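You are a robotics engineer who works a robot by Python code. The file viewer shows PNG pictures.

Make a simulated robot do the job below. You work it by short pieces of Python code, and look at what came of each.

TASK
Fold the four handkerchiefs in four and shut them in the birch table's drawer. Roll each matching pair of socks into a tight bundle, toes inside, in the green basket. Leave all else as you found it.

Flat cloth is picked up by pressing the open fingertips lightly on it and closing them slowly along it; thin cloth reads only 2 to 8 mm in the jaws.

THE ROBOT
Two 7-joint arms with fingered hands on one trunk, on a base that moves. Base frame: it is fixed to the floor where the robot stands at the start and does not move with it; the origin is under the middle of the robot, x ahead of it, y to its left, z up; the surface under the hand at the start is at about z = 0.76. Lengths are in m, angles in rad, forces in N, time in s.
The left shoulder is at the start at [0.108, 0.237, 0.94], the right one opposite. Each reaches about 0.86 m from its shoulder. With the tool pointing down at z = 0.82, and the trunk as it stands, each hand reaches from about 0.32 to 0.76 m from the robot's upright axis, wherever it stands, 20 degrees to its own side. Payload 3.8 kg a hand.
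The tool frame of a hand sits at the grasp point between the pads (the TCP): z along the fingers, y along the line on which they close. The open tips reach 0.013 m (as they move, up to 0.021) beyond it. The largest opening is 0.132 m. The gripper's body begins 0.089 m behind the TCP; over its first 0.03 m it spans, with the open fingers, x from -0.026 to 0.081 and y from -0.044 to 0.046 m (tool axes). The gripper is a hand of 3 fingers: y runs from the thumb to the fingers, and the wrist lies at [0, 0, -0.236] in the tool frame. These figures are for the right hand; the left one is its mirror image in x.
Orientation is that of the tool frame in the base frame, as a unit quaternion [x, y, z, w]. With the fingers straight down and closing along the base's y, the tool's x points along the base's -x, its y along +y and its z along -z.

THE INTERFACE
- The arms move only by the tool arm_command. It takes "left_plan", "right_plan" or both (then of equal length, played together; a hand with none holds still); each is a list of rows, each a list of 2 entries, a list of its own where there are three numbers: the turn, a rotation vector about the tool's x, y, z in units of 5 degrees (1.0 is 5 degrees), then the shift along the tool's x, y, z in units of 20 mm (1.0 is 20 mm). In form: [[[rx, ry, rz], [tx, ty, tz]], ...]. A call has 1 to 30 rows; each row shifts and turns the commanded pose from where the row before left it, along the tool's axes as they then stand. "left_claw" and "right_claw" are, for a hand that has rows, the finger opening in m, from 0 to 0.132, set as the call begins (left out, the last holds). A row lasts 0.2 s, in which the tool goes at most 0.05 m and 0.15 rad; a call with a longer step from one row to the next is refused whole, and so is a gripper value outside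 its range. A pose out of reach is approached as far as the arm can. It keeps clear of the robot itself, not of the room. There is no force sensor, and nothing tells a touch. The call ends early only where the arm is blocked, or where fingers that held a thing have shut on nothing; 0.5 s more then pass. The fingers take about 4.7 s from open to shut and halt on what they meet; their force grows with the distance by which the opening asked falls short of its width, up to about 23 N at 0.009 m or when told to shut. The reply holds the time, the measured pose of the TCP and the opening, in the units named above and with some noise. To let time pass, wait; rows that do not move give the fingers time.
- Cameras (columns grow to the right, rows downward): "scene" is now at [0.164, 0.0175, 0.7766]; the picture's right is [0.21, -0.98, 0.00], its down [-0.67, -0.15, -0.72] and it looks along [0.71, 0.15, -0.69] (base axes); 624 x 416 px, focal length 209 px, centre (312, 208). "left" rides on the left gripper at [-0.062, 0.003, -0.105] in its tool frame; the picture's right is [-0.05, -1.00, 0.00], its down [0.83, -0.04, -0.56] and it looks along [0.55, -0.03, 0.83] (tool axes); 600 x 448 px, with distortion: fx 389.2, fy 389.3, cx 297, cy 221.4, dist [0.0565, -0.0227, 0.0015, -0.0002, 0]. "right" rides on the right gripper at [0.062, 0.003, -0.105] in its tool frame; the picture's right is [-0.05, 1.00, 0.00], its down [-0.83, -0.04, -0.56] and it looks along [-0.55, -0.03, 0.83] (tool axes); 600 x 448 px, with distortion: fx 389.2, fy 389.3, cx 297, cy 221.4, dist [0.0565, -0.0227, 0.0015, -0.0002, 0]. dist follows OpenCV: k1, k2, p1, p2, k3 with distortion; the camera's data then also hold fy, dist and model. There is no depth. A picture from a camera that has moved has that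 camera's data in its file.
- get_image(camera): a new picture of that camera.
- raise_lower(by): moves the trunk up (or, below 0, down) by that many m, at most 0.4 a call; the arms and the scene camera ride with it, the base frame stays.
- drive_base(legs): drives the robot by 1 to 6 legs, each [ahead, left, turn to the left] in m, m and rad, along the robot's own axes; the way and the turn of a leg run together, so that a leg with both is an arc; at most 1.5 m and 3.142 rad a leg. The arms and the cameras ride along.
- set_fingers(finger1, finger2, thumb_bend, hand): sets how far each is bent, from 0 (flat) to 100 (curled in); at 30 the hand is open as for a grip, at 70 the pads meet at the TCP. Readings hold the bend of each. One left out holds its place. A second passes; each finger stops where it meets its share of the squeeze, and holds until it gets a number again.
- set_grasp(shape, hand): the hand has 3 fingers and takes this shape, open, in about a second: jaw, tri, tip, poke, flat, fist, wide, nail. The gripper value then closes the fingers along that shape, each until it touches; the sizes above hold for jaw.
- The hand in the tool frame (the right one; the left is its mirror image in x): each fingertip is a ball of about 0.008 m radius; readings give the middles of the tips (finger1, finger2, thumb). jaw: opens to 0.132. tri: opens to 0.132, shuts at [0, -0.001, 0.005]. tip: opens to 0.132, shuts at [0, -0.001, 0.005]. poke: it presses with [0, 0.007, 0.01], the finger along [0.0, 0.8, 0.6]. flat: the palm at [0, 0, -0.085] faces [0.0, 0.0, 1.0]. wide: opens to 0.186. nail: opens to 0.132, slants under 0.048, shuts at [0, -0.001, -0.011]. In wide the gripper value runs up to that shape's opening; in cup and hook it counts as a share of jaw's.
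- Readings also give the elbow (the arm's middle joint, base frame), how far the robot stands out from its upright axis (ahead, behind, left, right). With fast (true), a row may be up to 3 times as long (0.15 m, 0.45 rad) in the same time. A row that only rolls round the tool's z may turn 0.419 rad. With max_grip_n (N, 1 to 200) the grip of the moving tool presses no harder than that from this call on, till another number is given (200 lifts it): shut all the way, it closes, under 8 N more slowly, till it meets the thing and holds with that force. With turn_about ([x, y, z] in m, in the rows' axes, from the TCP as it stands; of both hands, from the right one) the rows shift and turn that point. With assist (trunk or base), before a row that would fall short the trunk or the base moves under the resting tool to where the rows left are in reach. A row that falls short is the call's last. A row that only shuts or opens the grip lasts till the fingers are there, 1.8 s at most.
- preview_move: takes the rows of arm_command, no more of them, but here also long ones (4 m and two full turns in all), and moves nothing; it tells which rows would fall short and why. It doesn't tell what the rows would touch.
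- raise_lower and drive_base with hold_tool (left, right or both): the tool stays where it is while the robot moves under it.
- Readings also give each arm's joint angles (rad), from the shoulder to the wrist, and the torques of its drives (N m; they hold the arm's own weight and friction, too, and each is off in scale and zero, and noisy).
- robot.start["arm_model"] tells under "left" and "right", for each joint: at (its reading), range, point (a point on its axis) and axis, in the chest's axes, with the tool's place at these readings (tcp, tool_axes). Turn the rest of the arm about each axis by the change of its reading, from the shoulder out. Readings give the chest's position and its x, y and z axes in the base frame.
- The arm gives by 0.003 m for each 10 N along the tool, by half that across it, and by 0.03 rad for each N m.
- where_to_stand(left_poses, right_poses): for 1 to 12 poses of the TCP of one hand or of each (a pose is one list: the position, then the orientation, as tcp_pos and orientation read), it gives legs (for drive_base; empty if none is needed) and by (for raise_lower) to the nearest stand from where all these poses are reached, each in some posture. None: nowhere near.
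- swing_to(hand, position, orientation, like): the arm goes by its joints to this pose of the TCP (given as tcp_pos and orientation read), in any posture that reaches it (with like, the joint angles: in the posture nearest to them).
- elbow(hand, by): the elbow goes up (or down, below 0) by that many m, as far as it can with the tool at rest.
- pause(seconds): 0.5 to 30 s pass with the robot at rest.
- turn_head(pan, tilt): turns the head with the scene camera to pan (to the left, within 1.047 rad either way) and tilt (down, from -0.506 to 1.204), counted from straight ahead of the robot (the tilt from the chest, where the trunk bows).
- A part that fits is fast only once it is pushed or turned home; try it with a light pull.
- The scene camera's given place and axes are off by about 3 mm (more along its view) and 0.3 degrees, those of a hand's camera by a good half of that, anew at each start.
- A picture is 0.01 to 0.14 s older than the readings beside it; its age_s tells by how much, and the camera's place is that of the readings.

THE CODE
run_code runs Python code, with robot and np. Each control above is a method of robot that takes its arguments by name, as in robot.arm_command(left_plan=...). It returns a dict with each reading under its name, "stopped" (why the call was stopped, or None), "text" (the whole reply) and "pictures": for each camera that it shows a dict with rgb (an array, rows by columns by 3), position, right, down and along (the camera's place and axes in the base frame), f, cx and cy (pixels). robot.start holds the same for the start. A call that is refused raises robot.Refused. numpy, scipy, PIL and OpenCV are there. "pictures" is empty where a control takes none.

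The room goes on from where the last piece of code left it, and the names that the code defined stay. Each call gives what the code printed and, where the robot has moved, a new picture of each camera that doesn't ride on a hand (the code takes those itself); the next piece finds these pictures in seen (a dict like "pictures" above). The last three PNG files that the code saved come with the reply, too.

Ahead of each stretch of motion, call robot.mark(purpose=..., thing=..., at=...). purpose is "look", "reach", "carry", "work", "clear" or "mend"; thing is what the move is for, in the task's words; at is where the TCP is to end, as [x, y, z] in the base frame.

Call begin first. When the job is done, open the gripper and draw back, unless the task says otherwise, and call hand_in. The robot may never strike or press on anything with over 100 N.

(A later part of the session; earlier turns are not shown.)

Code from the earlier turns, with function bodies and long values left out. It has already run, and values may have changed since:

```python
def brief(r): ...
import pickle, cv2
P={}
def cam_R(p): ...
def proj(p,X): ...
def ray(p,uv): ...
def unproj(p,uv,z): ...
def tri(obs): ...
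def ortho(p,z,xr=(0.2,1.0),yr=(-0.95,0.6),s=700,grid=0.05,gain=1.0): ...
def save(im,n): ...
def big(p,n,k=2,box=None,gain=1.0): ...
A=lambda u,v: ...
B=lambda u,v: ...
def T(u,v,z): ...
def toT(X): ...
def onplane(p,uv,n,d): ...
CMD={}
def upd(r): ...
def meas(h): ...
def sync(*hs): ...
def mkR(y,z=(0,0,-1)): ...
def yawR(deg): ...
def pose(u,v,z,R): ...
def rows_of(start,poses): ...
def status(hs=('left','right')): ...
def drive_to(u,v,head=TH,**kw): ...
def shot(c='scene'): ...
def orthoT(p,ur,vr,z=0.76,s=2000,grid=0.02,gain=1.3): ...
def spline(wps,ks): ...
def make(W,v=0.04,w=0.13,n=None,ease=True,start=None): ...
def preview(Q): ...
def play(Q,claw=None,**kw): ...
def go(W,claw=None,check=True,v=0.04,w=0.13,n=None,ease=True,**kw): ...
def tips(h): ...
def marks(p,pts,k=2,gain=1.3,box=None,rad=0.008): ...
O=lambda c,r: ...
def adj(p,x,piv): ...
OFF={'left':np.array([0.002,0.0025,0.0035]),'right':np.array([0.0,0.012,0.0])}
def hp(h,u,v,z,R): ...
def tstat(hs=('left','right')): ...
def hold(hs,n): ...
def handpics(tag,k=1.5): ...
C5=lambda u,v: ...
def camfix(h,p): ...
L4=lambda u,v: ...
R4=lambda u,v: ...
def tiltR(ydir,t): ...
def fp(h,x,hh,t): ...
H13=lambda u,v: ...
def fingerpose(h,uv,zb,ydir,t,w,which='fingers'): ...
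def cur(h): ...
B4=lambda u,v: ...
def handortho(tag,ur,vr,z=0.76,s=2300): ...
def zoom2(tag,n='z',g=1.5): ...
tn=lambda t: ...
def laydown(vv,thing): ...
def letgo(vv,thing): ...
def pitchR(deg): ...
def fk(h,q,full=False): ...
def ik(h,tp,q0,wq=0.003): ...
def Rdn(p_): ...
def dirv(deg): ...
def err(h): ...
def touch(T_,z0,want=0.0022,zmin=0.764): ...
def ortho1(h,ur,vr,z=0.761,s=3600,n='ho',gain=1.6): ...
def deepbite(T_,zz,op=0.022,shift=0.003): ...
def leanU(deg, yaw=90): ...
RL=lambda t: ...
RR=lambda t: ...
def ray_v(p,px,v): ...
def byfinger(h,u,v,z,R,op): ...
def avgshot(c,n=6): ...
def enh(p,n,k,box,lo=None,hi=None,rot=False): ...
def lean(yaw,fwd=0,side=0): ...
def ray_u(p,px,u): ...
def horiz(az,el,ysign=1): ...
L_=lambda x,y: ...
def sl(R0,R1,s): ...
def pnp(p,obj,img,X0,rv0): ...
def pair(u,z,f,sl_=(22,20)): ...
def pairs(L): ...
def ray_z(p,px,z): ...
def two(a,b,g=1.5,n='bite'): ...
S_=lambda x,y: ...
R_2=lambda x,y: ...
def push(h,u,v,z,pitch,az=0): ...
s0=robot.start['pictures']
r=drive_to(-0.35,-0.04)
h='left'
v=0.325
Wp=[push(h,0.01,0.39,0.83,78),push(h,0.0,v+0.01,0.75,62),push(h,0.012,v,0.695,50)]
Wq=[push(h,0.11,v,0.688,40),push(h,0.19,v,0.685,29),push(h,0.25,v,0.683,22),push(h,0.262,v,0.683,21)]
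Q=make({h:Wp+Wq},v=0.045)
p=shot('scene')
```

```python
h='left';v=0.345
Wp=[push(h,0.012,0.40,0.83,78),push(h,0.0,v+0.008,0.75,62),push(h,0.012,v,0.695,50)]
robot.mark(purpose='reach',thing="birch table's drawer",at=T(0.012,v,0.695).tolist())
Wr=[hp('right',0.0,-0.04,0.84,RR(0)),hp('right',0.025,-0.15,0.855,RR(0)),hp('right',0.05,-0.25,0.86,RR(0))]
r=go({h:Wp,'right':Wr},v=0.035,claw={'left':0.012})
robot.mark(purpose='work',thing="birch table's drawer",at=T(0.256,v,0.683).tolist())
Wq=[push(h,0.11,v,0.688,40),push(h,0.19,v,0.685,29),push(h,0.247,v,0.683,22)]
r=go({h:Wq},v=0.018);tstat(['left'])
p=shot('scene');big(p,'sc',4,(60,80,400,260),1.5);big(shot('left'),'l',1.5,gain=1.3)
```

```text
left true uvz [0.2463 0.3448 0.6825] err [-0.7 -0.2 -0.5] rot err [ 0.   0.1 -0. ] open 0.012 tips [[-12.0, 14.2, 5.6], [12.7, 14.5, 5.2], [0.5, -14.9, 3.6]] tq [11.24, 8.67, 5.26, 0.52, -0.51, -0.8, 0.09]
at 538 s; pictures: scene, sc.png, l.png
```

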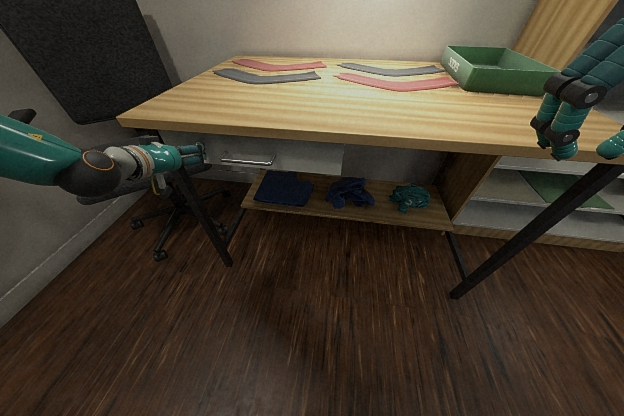

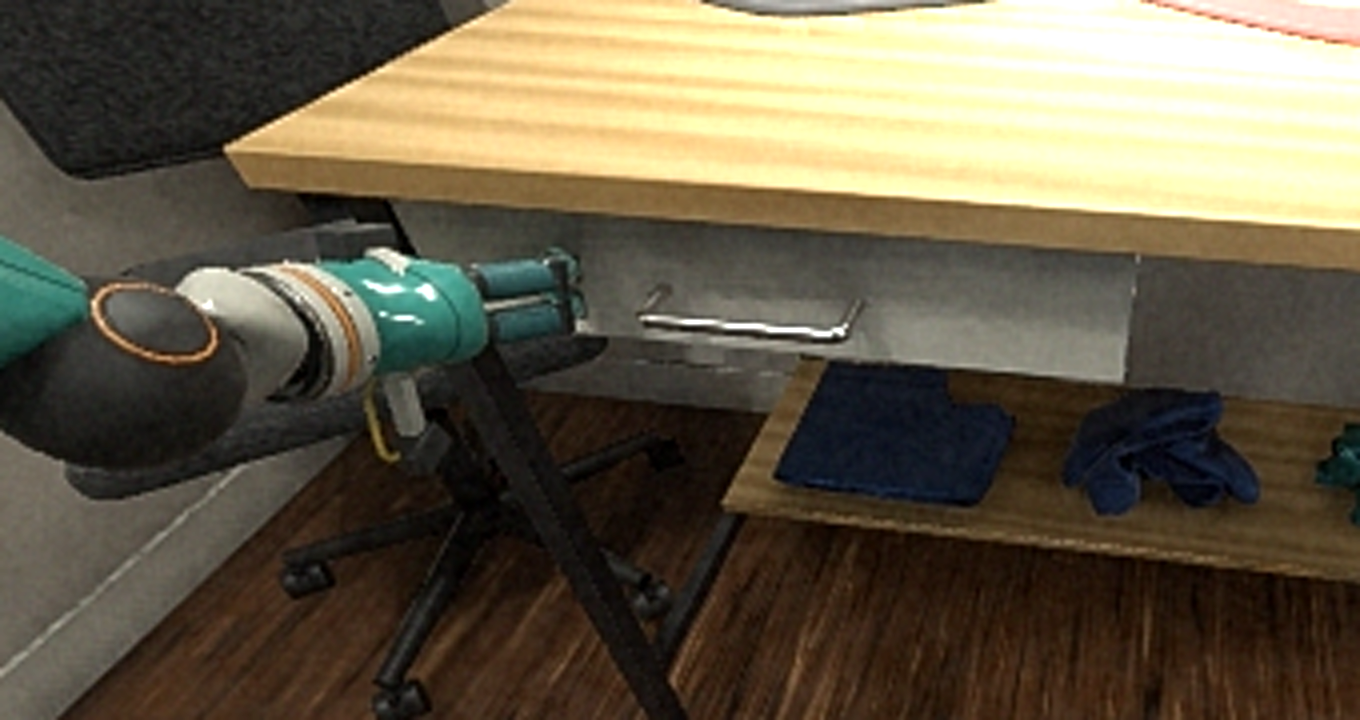

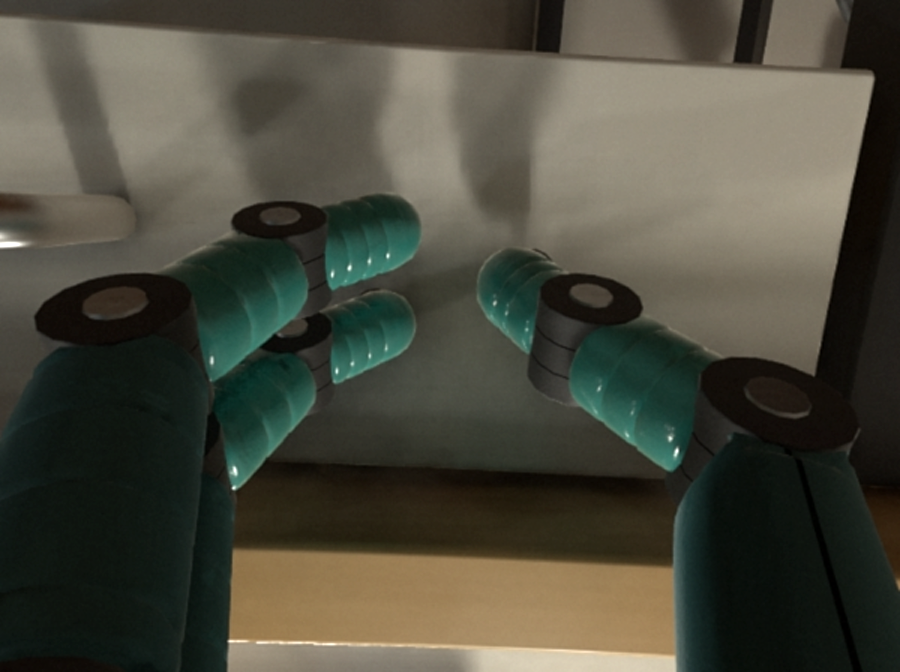

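```python
for u in(0.256,0.260,0.264):
    go({h:[push(h,u,v,0.683,22)]},n=2,check=False);tstat(['left'])
    if err(h)[0]<-0.0022: break
big(shot('left'),'l',1.5,gain=1.3)
```

```text
left true uvz [0.2496 0.343  0.6821] err [-6.4 -2.  -0.9] rot err [-0.4 -0.   0.2] open 0.0126 tips [[-12.0, 14.2, 5.6], [12.2, 13.6, 4.2], [0.5, -14.9, 3.6]] tq [14.15, 9.99, 7.76, -2.43, -0.25, -1.67, 0.18]
at 539 s; pictures: scene, l.png
```

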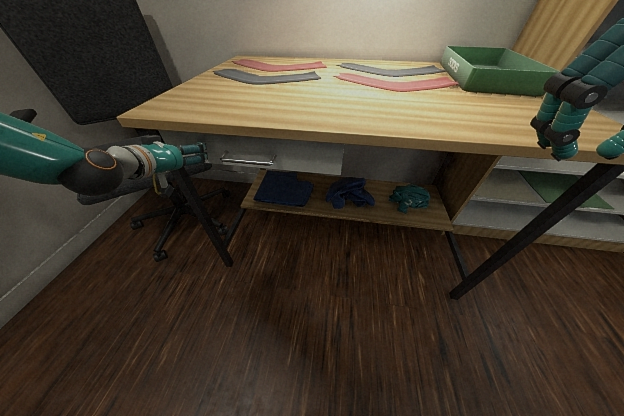

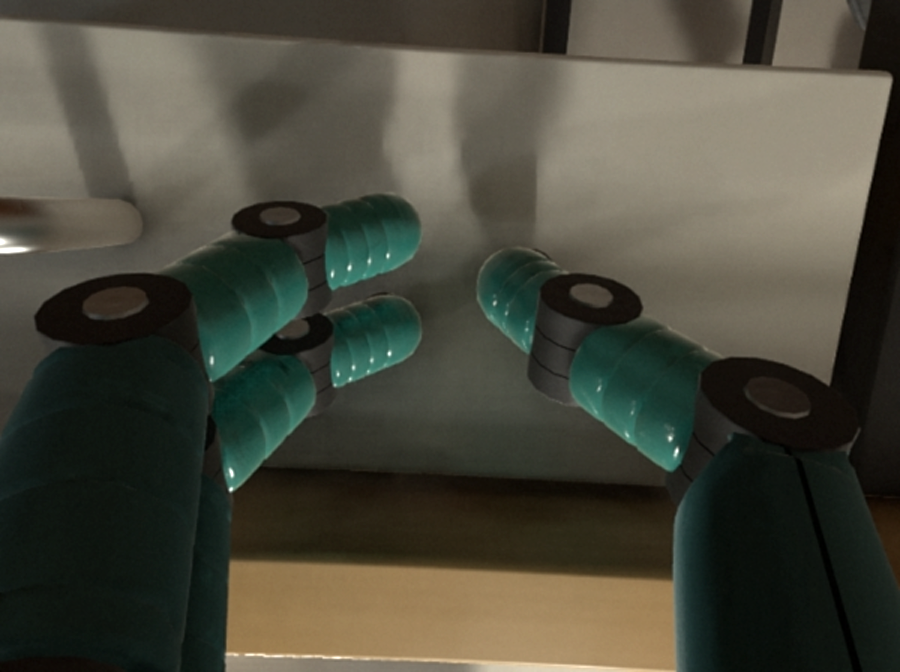

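```python
robot.mark(purpose='clear',thing="birch table's drawer",at=T(0.16,0.17,0.87).tolist())
go({'left':[push('left',0.20,0.34,0.695,27),push('left',0.15,0.30,0.76,55),hp('left',0.15,0.21,0.84,lean(-105,10)),hp('left',0.19,0.13,0.88,lean(-117,0))],
    'right':[hp('right',0.07,-0.245,0.865,RR(0)),hp('right',0.11,-0.23,0.87,yawR(98)),hp('right',0.16,-0.21,0.875,yawR(108)),hp('right',0.19,-0.19,0.88,yawR(115))]},v=0.04,w=0.14,claw={'left':0.035,'right':0.035})
p=avgshot('scene',3);big(p,'sc',6,(140,100,380,200),1.6)
def PZ(x): return x[0].tolist()+x[1].as_quat().tolist()
for name,u,f in[('near',0.64,0),('far',0.795,0),('far',0.795,10),('far',0.795,20)]:
    r=robot.where_to_stand(left_poses=[PZ(hp('left',u,-0.02,0.775,lean(-117,f)))],right_poses=[PZ(hp('right',u-0.01,-0.29,0.775,lean(115,f)))])
    print(name,f,r['text'][:400])
```

```text
near 0 legs: [[0.45, -0.15, 0.0]]
by: 0.0
far 0 legs: [[0.525, -0.15, 0.0]]
by: 0.0
far 10 legs: [[0.525, -0.15, 0.0]]
by: 0.0
far 20 legs: [[0.525, -0.15, 0.0]]
by: 0.0
at 542 s; pictures: scene, sc.png
```

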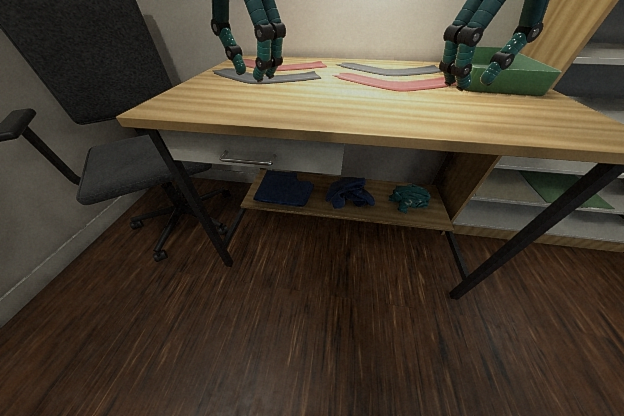

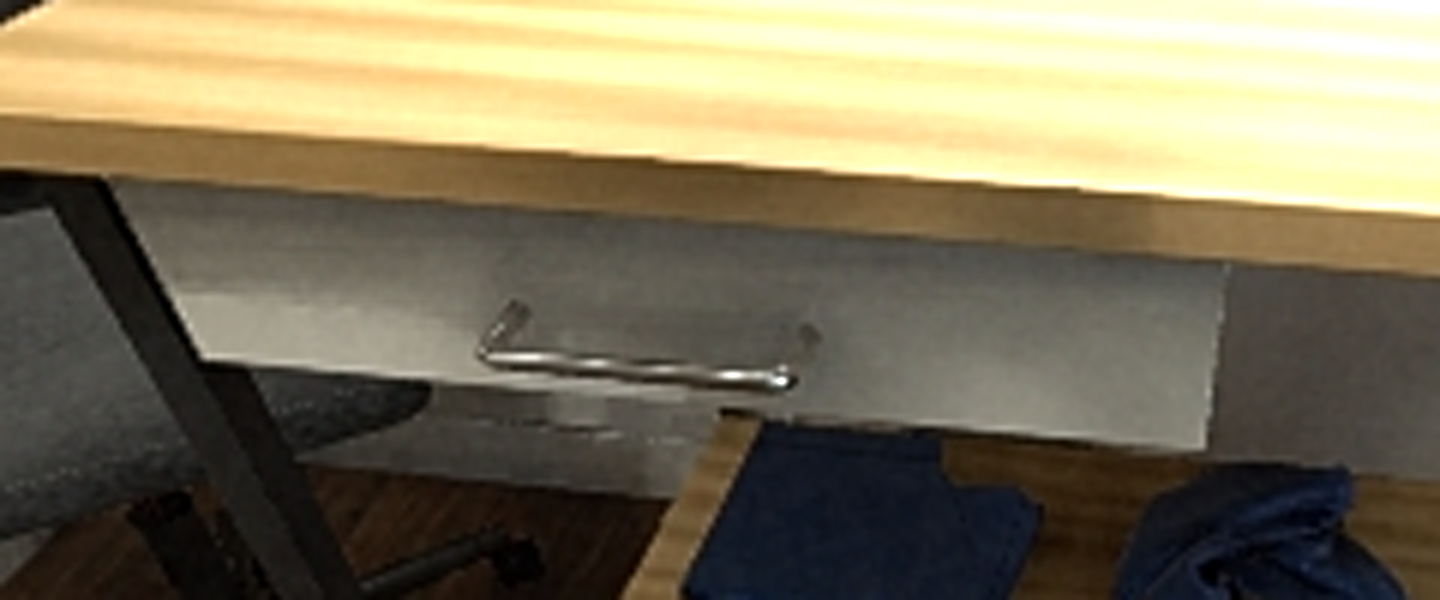

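```python
print(ray_z(p,np.array([270.4,162.9]),0.672),ray_z(p,np.array([220.4,158.4]),0.672))
robot.mark(purpose='reach',thing='red socks',at=T(0.566,-0.33,0.88).tolist())
r=drive_to(0.015,-0.16);print(r['stopped'])
r=upd(robot.turn_head(pan=0.0,tilt=0.45))
tstat()
p=avgshot('scene',3);big(p,'sc',2.4,None,1.3)
handpics('k',1.3)
handortho('k',(0.48,0.88),(-0.42,0.08),z=0.762,s=1600)
```

```text
[0.23635873 0.14332195 0.672     ] [0.23625011 0.27109108 0.672     ]
base uv [ 0.024 -0.163  0.   ] head -0.2
None
left true uvz [ 0.5675 -0.0027  0.8797] err [ 1.5 -0.5 -0.5] rot err [-0.2 -0.2 -0. ] open 0.0342 tips [[-12.2, 25.0, 4.1], [12.0, 26.7, 4.7], [-0.1, -26.2, 4.7]] tq [14.71, 2.95, 5.5, -1.13, 0.1, -0.05, 0.04]
right true uvz [ 0.5665 -0.3217  0.8799] err [ 1.8 -0.4 -0.7] rot err [-0.   0.1  0. ] open 0.0338 tips [[12.2, 26.0, 4.9], [-11.7, 26.3, 6.7], [0.0, -26.7, 4.1]] tq [14.49, 4.45, 6.88, -1.13, -0.02, 0.0, 0.03]
at 546 s; pictures: scene, sc.png, hands.png, ho.png
```

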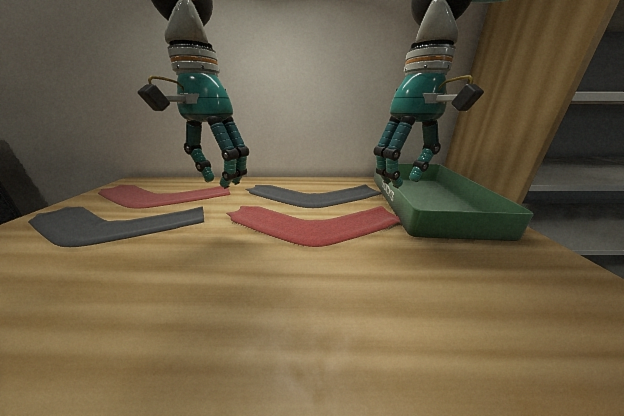

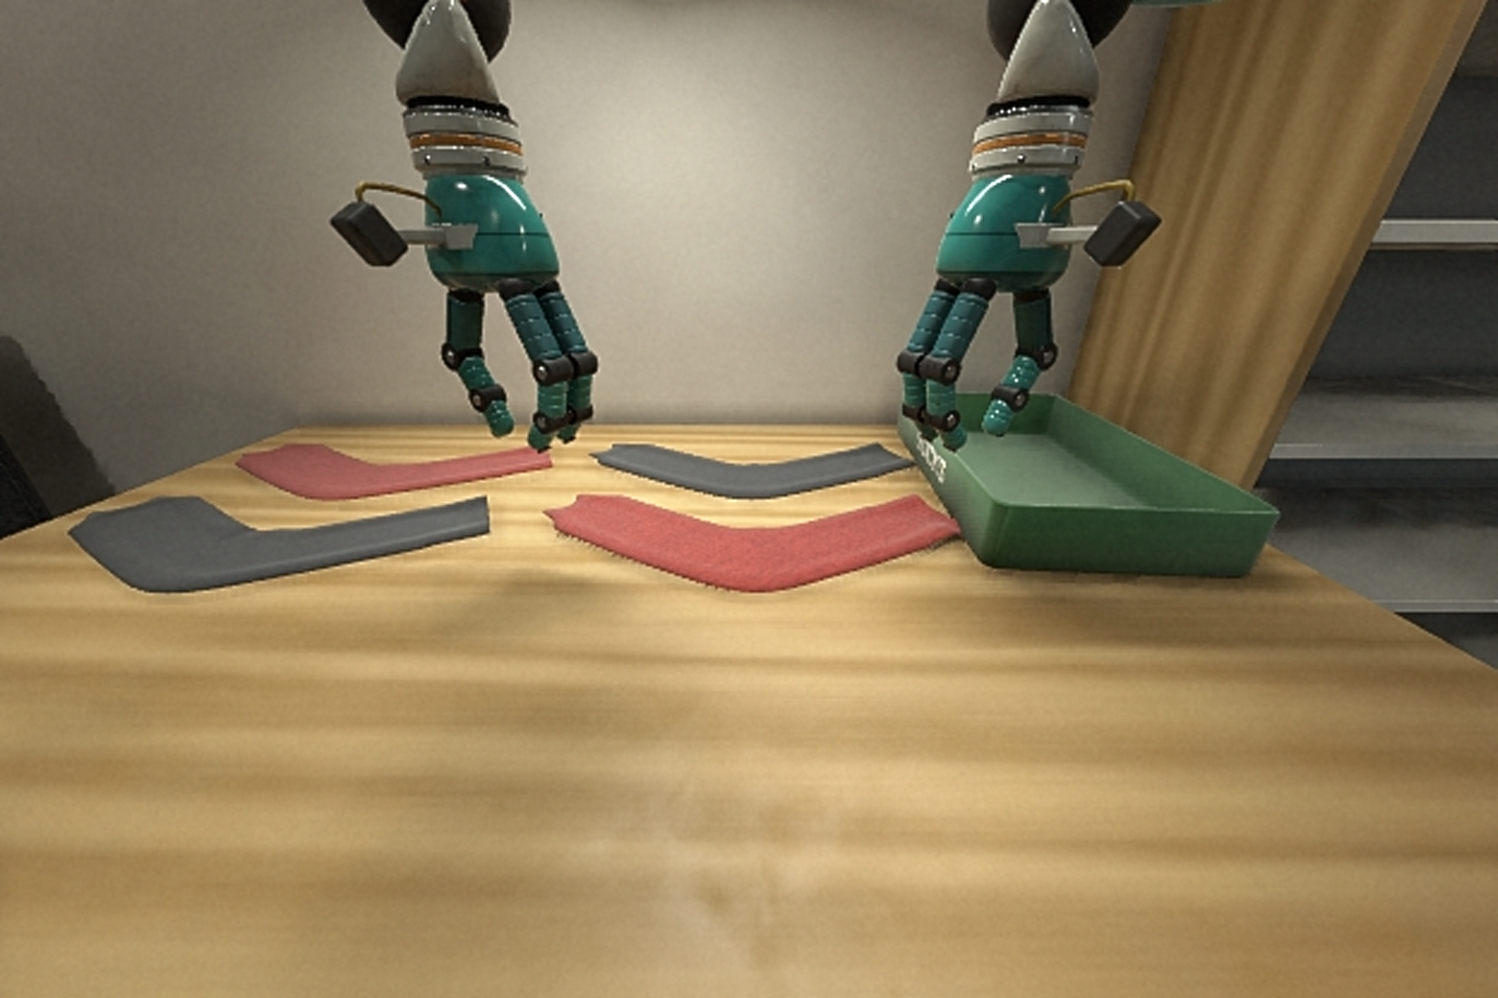

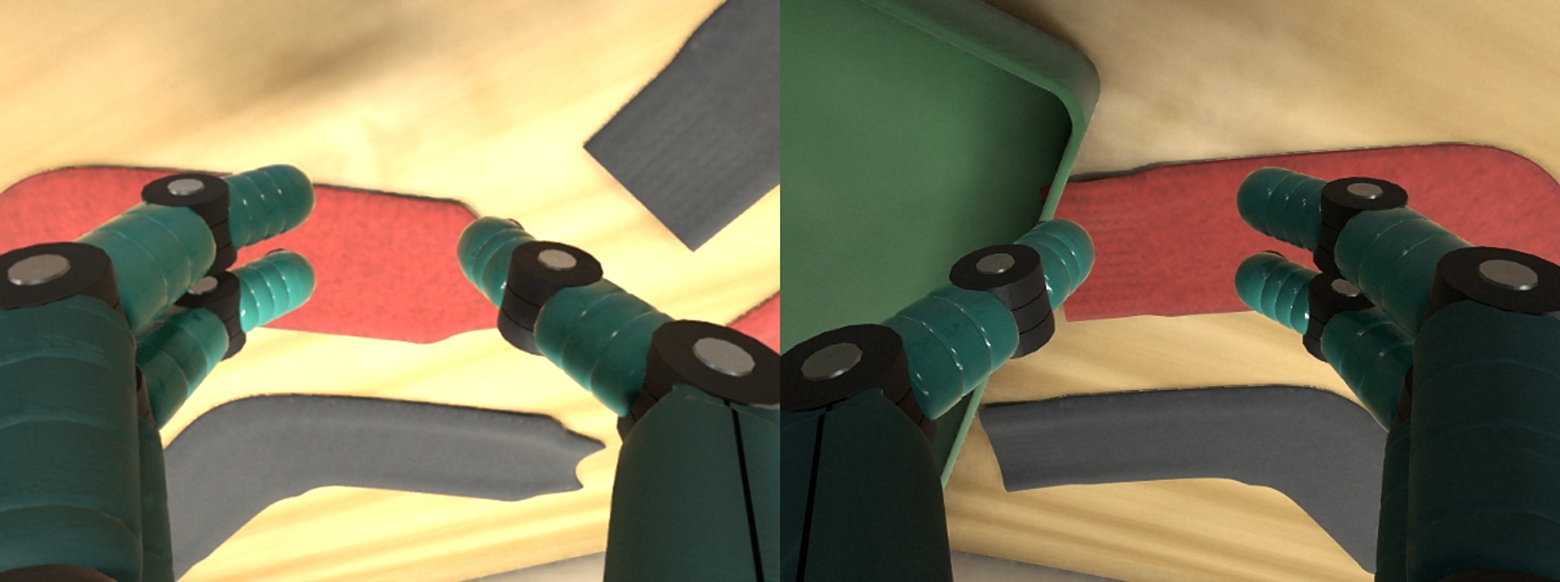

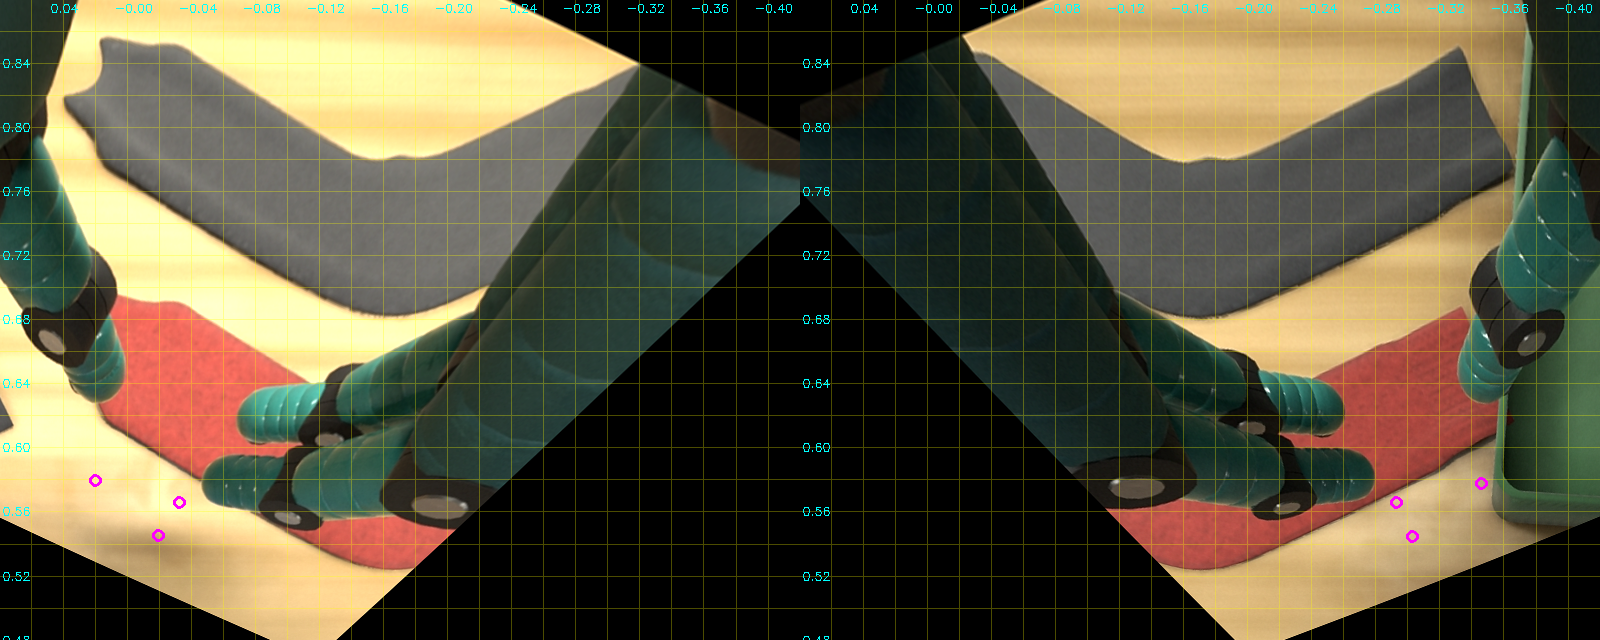

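```python
P['bask0']=p
TT={'left':(np.array([0.642,-0.025]),yawR(-117)),'right':(np.array([0.618,-0.28]),yawR(115))}
robot.mark(purpose='reach',thing='red socks',at=T(0.618,-0.292,0.775).tolist())
go({h:[hp(h,TT[h][0][0]-0.02,TT[h][0][1]+(0.012 if h=='right' else 0),0.85,TT[h][1]),hp(h,*TT[h][0],0.80,TT[h][1])] for h in TT},v=0.025)
zs=touch(TT,0.776,want=0.0016,zmin=0.768)
tstat();handpics('k',1.3)
robot.mark(purpose='carry',thing='red socks',at=T(0.61,-0.262,0.775).tolist())
d=np.array([-0.008,0.028])
go({h:[hp(h,*(TT[h][0]+d),zs[h],TT[h][1])] for h in TT},n=4,check=False)
tstat()
p=avgshot('scene',3)
save(np.vstack([np.clip(cv2.resize(x['rgb'][150:260,210:550].astype(np.float32),None,fx=4,fy=4,interpolation=cv2.INTER_CUBIC)*1.4,0,255).astype(np.uint8) for x in(P['bask0'],p)]),'sc')
big(shot('right'),'l',2,gain=1.5)
```

```text
z {'left': np.float64(0.7739), 'right': np.float64(0.7734)} give {'left': np.float64(1.2), 'right': np.float64(1.6)}
left true uvz [ 0.6422 -0.0258  0.7751] err [ 0.2 -0.8  1.2] rot err [-0.1  0.1  0. ] open 0.0348 tips [[-12.1, 24.6, 5.3], [12.0, 26.7, 4.7], [-0.1, -26.2, 4.7]] tq [15.83, 4.18, 3.85, -0.37, 0.15, -0.12, 0.09]
right true uvz [ 0.6188 -0.2799  0.775 ] err [0.8 0.1 1.6] rot err [-0.   0.1 -0.1] open 0.034 tips [[11.9, 24.7, 5.6], [-12.0, 24.5, 4.9], [0.1, -25.5, 3.5]] tq [14.47, 4.2, 4.43, 0.34, 0.26, 0.03, 0.05]
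left true uvz [0.634  0.0024 0.7753] err [-0.  -0.6  1.4] rot err [-0.2  0.1  0. ] open 0.035 tips [[-13.4, 26.4, 5.8], [11.8, 25.3, 4.7], [0.2, -27.5, 3.8]] tq [14.46, 3.87, 3.97, -1.31, -0.05, -0.16, -0.01]
right true uvz [ 0.6116 -0.2535  0.7742] err [ 1.6 -1.5  0.8] rot err [0.1 0.2 0. ] open 0.0356 tips [[12.4, 23.5, 4.7], [-12.0, 24.5, 4.9], [0.0, -26.8, 3.5]] tq [14.37, 3.17, 4.4, -0.28, 0.11, 0.15, -0.03]
at 552 s; pictures: scene, hands.png, sc.png, l.png
```

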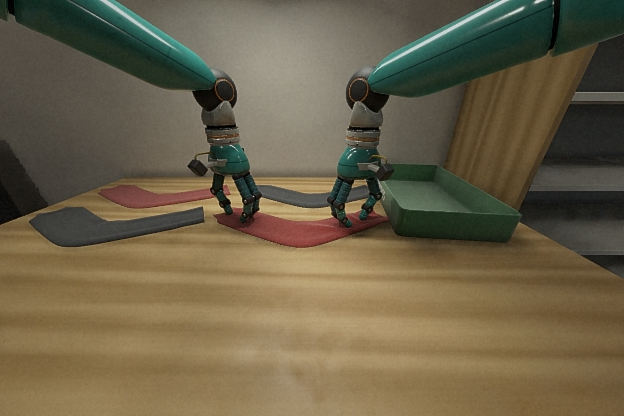

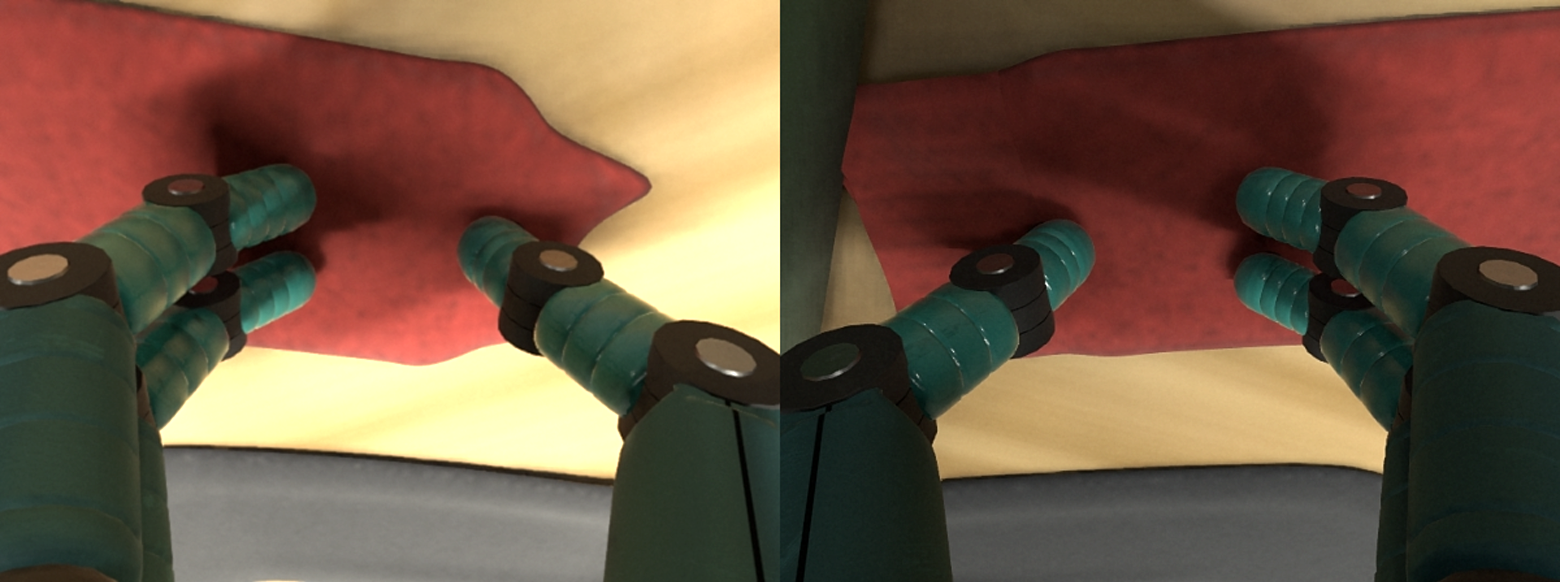

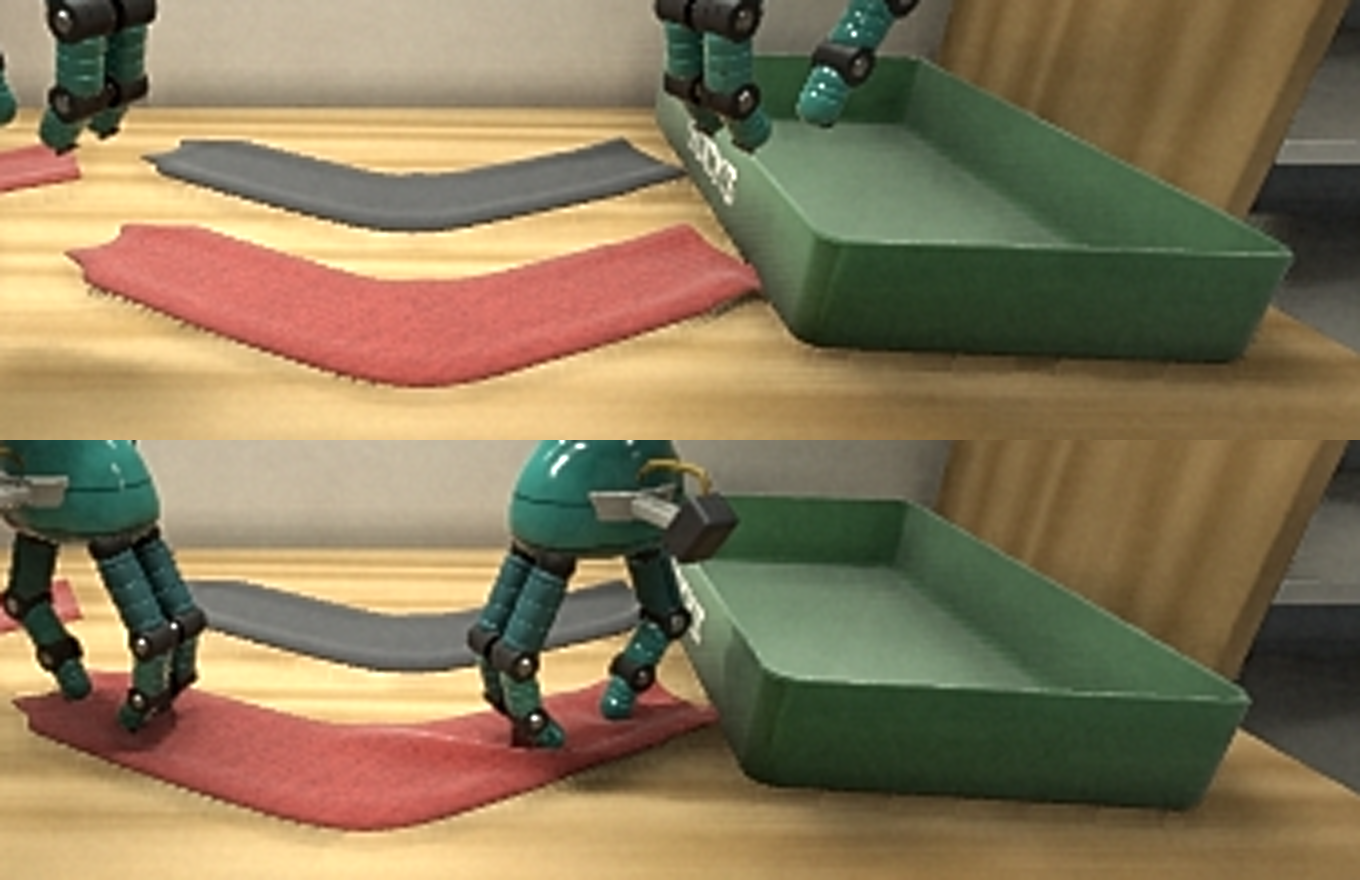

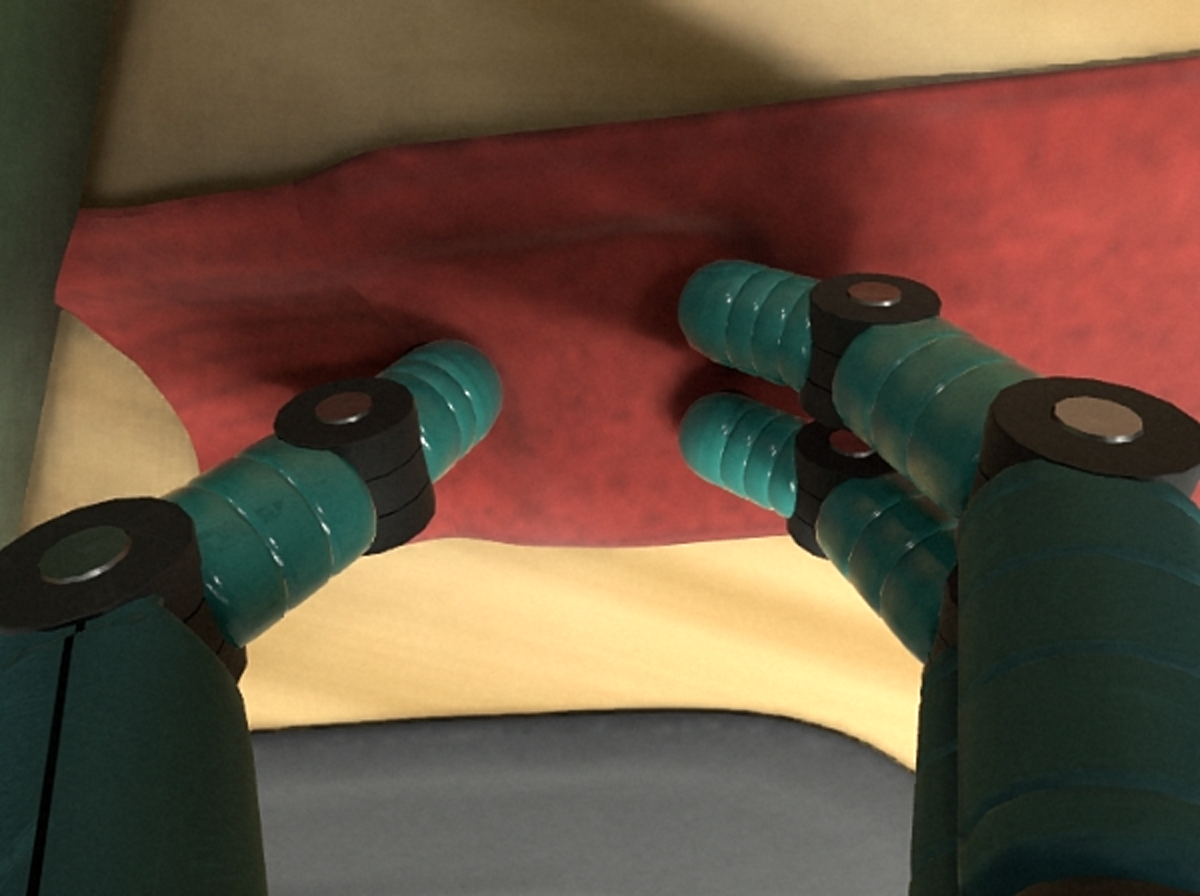

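```python
import inspect
p=avgshot('scene',4); P['s_now']=p
big(p,'scene_now',2)
pr=shot('right'); P['r_now']=pr
big(pr,'right_now',1.6)
tstat(['left','right'])
```

```text
left true uvz [0.634  0.0024 0.7753] err [-0.  -0.6  1.4] rot err [-0.2  0.1  0. ] open 0.035 tips [[-13.4, 26.4, 5.8], [11.8, 25.3, 4.7], [0.2, -27.5, 3.8]] tq [14.46, 3.87, 3.97, -1.31, -0.05, -0.16, -0.01]
right true uvz [ 0.6116 -0.2535  0.7742] err [ 1.6 -1.5  0.8] rot err [0.1 0.2 0. ] open 0.0356 tips [[12.4, 23.5, 4.7], [-12.0, 24.5, 4.9], [0.0, -26.8, 3.5]] tq [14.37, 3.17, 4.4, -0.28, 0.11, 0.15, -0.03]
at 552 s; pictures: scene_now.png, right_now.png
```

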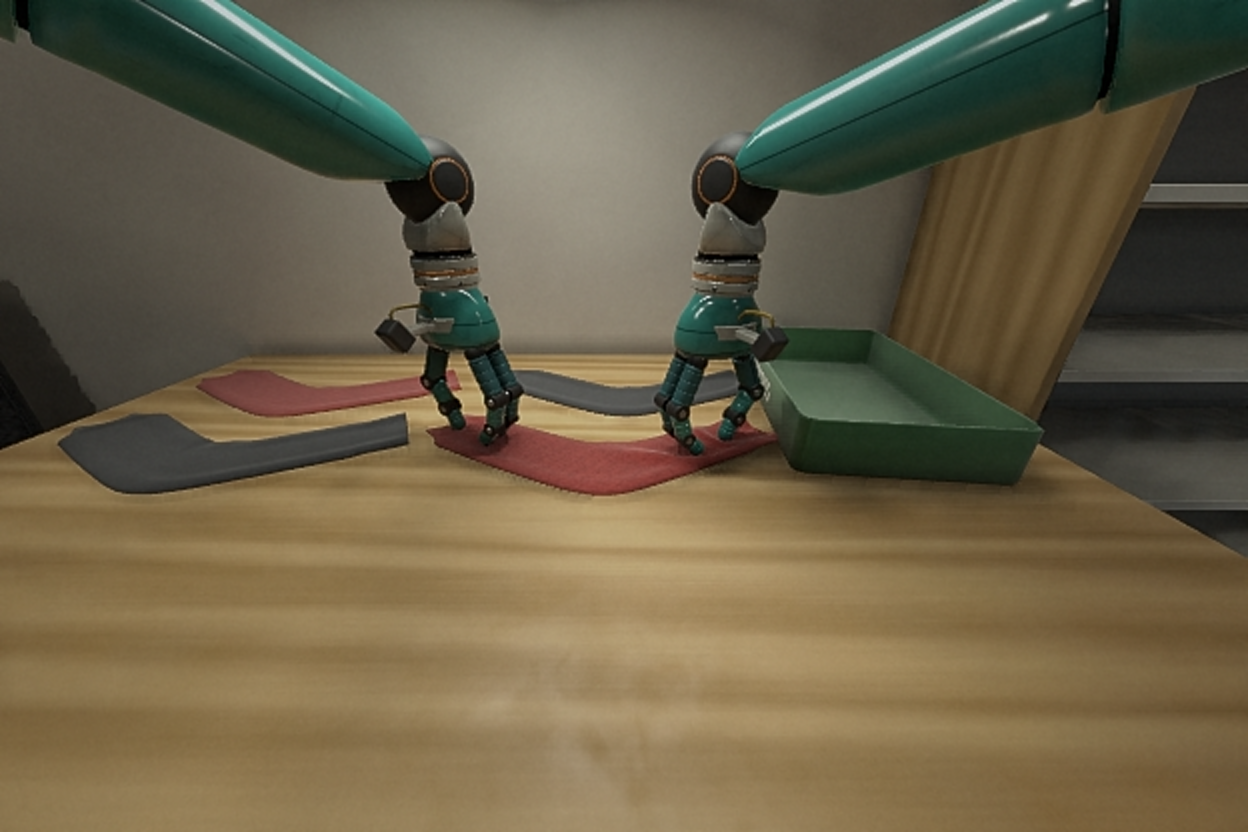

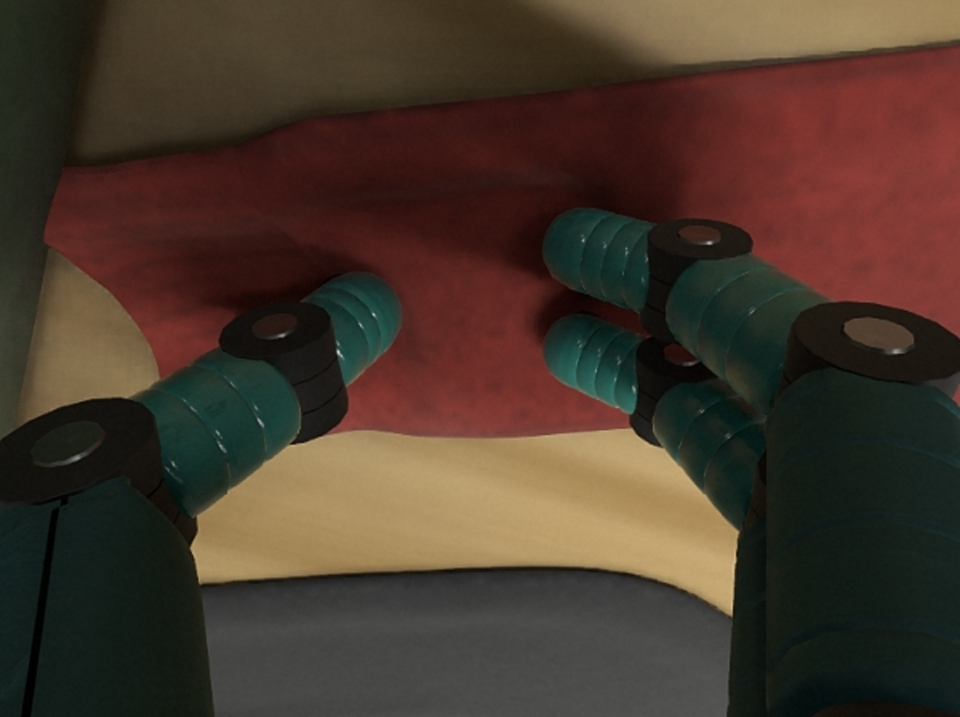

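```python
p=avgshot('scene',10); P['s_now']=p
enh(p,'z_now',8,(340,150,470,250),lo=10,hi=170)
enh(P['bask0'],'z_0',8,(340,150,470,250),lo=10,hi=170)
pr=avgshot('right',6); P['r_now']=pr
enh(pr,'z_r',5,(0,40,180,240),lo=0,hi=110)
print([k for k in P.keys()][-30:])
```

```text
['g6left', 'g6right', 'd0', 'd1left', 'd1right', 'd2', 'd3left', 'd3right', 'lastright', 'preright', 'postright', 'g7', 'g8', 'g9', 'lastleft', 'q1left', 'q1right', 'gleft', 'gright', 'preleft', 'postleft', 'greytop', 'greysc', 'greytop2', 'socks0', 'kleft', 'kright', 'bask0', 's_now', 'r_now']
at 552 s; pictures: z_now.png, z_0.png, z_r.png
```

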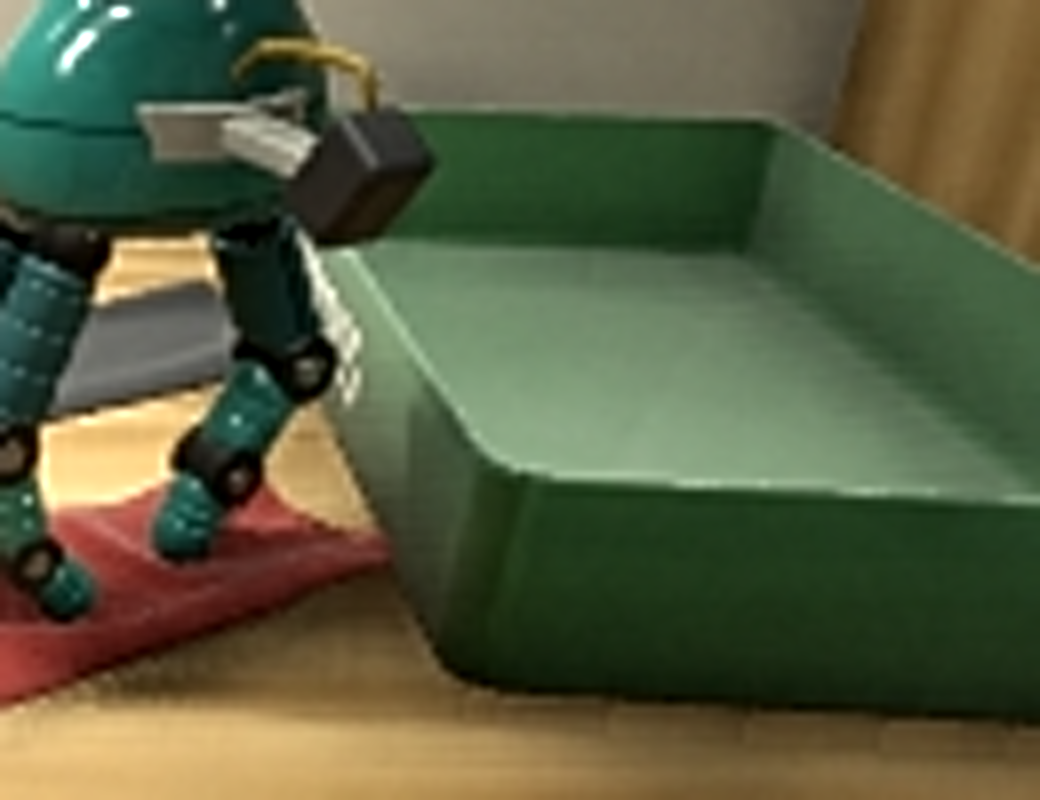

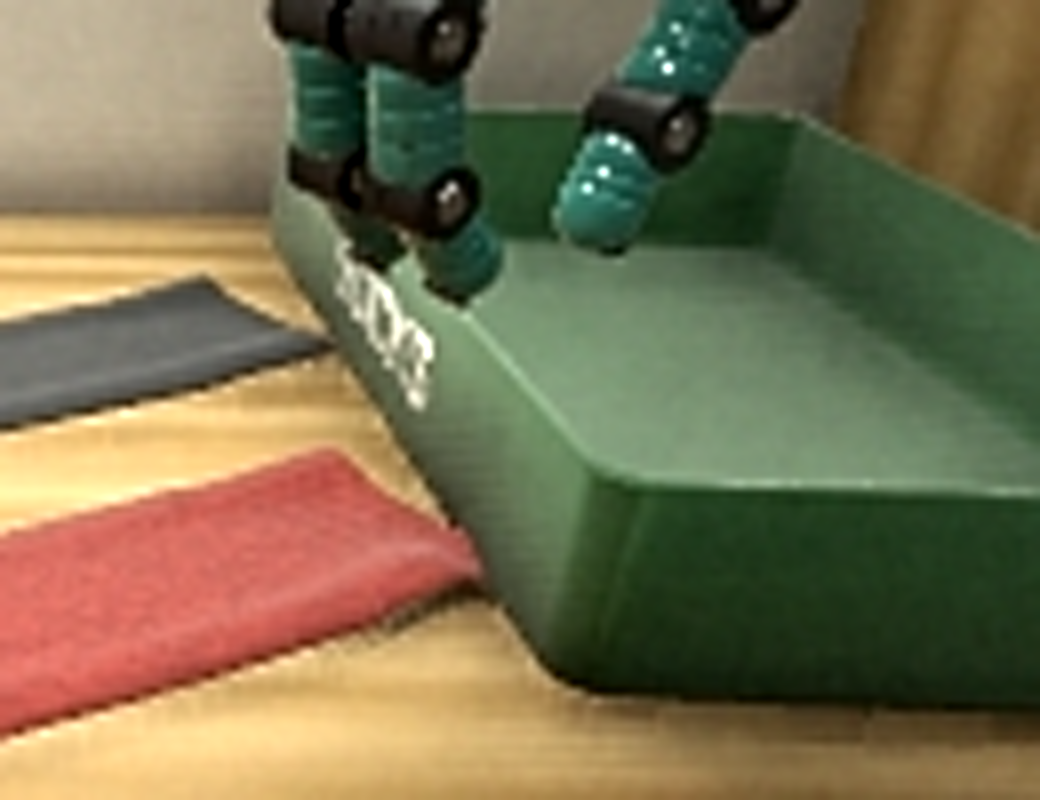

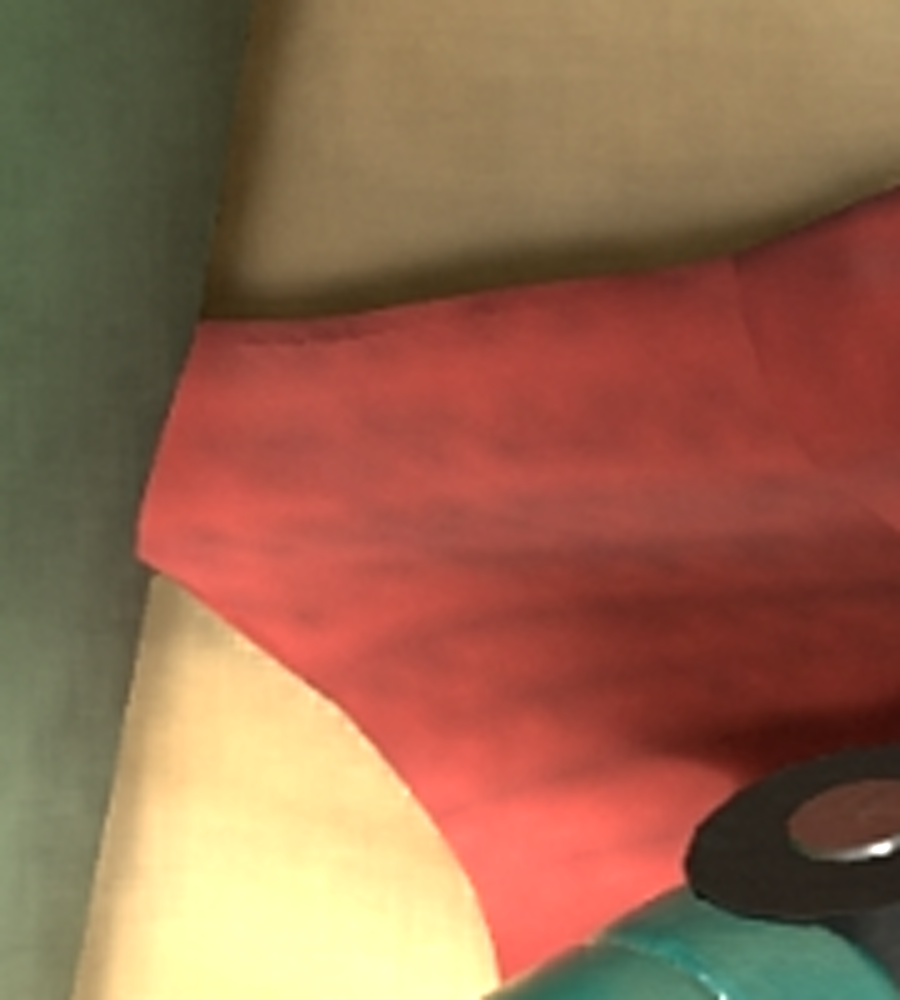

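```python
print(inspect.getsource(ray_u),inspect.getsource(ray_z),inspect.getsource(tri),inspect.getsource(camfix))
p=P['s_now'];p0=P['bask0']
print(toT(p['position']),OFF)
def zp(x,y): return (340+x/8-0.5,150+y/8-0.5)
for nm,pp,pts in(('now',p,[(480,688),(1000,712),(400,600),(330,420),(390,553)]),('0',p0,[(590,690),(1000,706),(490,600),(340,360),(480,570)])):
    print(nm,[np.round(ray_z(pp,zp(*q),0.759),3).tolist() for q in pts])
for z in(0.81,0.82,0.83,0.84):
    print(z,[np.round(ray_z(p,zp(*q),z),3).tolist() for q in[(530,470),(1000,495),(470,440),(350,258),(775,120)]])
pr=camfix('right',P['r_now'])
for z in(0.759,0.765):print([np.round(ray_z(pr,q,z),3).tolist() for q in[(40,104),(28,150),(48,45),(16,235)]])
```

```text
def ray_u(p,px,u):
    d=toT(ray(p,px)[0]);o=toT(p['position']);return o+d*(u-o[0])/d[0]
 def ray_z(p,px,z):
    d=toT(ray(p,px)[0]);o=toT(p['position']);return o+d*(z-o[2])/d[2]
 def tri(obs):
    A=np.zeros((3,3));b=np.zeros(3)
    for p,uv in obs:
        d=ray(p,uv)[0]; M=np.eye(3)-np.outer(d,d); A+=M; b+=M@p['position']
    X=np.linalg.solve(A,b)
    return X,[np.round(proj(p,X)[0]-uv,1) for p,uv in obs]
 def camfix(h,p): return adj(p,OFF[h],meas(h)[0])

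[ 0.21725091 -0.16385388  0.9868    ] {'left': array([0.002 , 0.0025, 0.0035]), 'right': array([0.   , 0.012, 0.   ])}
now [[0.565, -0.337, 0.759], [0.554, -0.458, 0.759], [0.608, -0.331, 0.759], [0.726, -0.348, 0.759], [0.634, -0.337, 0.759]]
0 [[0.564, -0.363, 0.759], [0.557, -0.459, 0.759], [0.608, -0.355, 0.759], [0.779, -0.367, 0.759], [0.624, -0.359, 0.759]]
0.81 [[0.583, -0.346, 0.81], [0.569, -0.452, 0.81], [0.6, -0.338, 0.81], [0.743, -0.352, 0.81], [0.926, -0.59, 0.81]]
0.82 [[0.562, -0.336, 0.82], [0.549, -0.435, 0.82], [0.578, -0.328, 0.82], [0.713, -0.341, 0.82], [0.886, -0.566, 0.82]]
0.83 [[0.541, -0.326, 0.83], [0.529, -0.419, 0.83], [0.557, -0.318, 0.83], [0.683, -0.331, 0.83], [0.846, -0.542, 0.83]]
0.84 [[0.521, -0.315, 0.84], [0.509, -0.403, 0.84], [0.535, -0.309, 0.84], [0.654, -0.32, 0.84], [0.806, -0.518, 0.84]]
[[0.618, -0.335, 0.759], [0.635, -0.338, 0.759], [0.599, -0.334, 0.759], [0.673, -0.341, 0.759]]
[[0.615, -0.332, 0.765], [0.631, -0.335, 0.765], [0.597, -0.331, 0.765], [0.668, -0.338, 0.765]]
at 552 s; pictures: none, as the robot has not moved
```

```python
def tp(h): return toT(CMD[h][0])+OFF[h]
pl,prr=tp('left'),tp('right');print(pl,prr)
robot.mark(purpose='mend',thing='red sock snagged at the basket',at=T(0.618,-0.27,0.773).tolist())
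W={'left':[hp('left',pl[0]+0.006,pl[1]-0.048,pl[2]-0.0003,yawR(-117))],'right':[hp('right',prr[0]+0.008,prr[1]-0.018,prr[2]-0.0008,yawR(115))]}
Q=make(W,n=6,ease=False)
for h in Q: Q[h]+= [Q[h][-1]]*2
r=play(Q,{'left':0.002,'right':0.002})
tstat();handpics('pin',1.3)
```

```text
[0.634  0.003  0.7739] [ 0.61   -0.252   0.7734]
left true uvz [ 0.6396 -0.0454  0.7756] err [-0.4 -0.4  2. ] rot err [-0.2  0.1  0. ] open 0.0 tips [[-11.1, 5.9, 6.4], [12.1, 3.6, 5.9], [-0.4, -10.2, 4.9]] tq [14.85, 4.4, 3.47, -0.66, -0.07, 0.05, 0.09]
right true uvz [ 0.6196 -0.27    0.7746] err [1.6 0.  2. ] rot err [-0.   0.1  0. ] open 0.0014 tips [[12.7, 2.4, 2.0], [-12.4, 1.3, 2.3], [-0.2, -0.9, -1.8]] tq [13.63, 4.35, 4.16, -1.05, -0.24, -0.13, -0.02]
at 554 s; pictures: scene, hands.png
```

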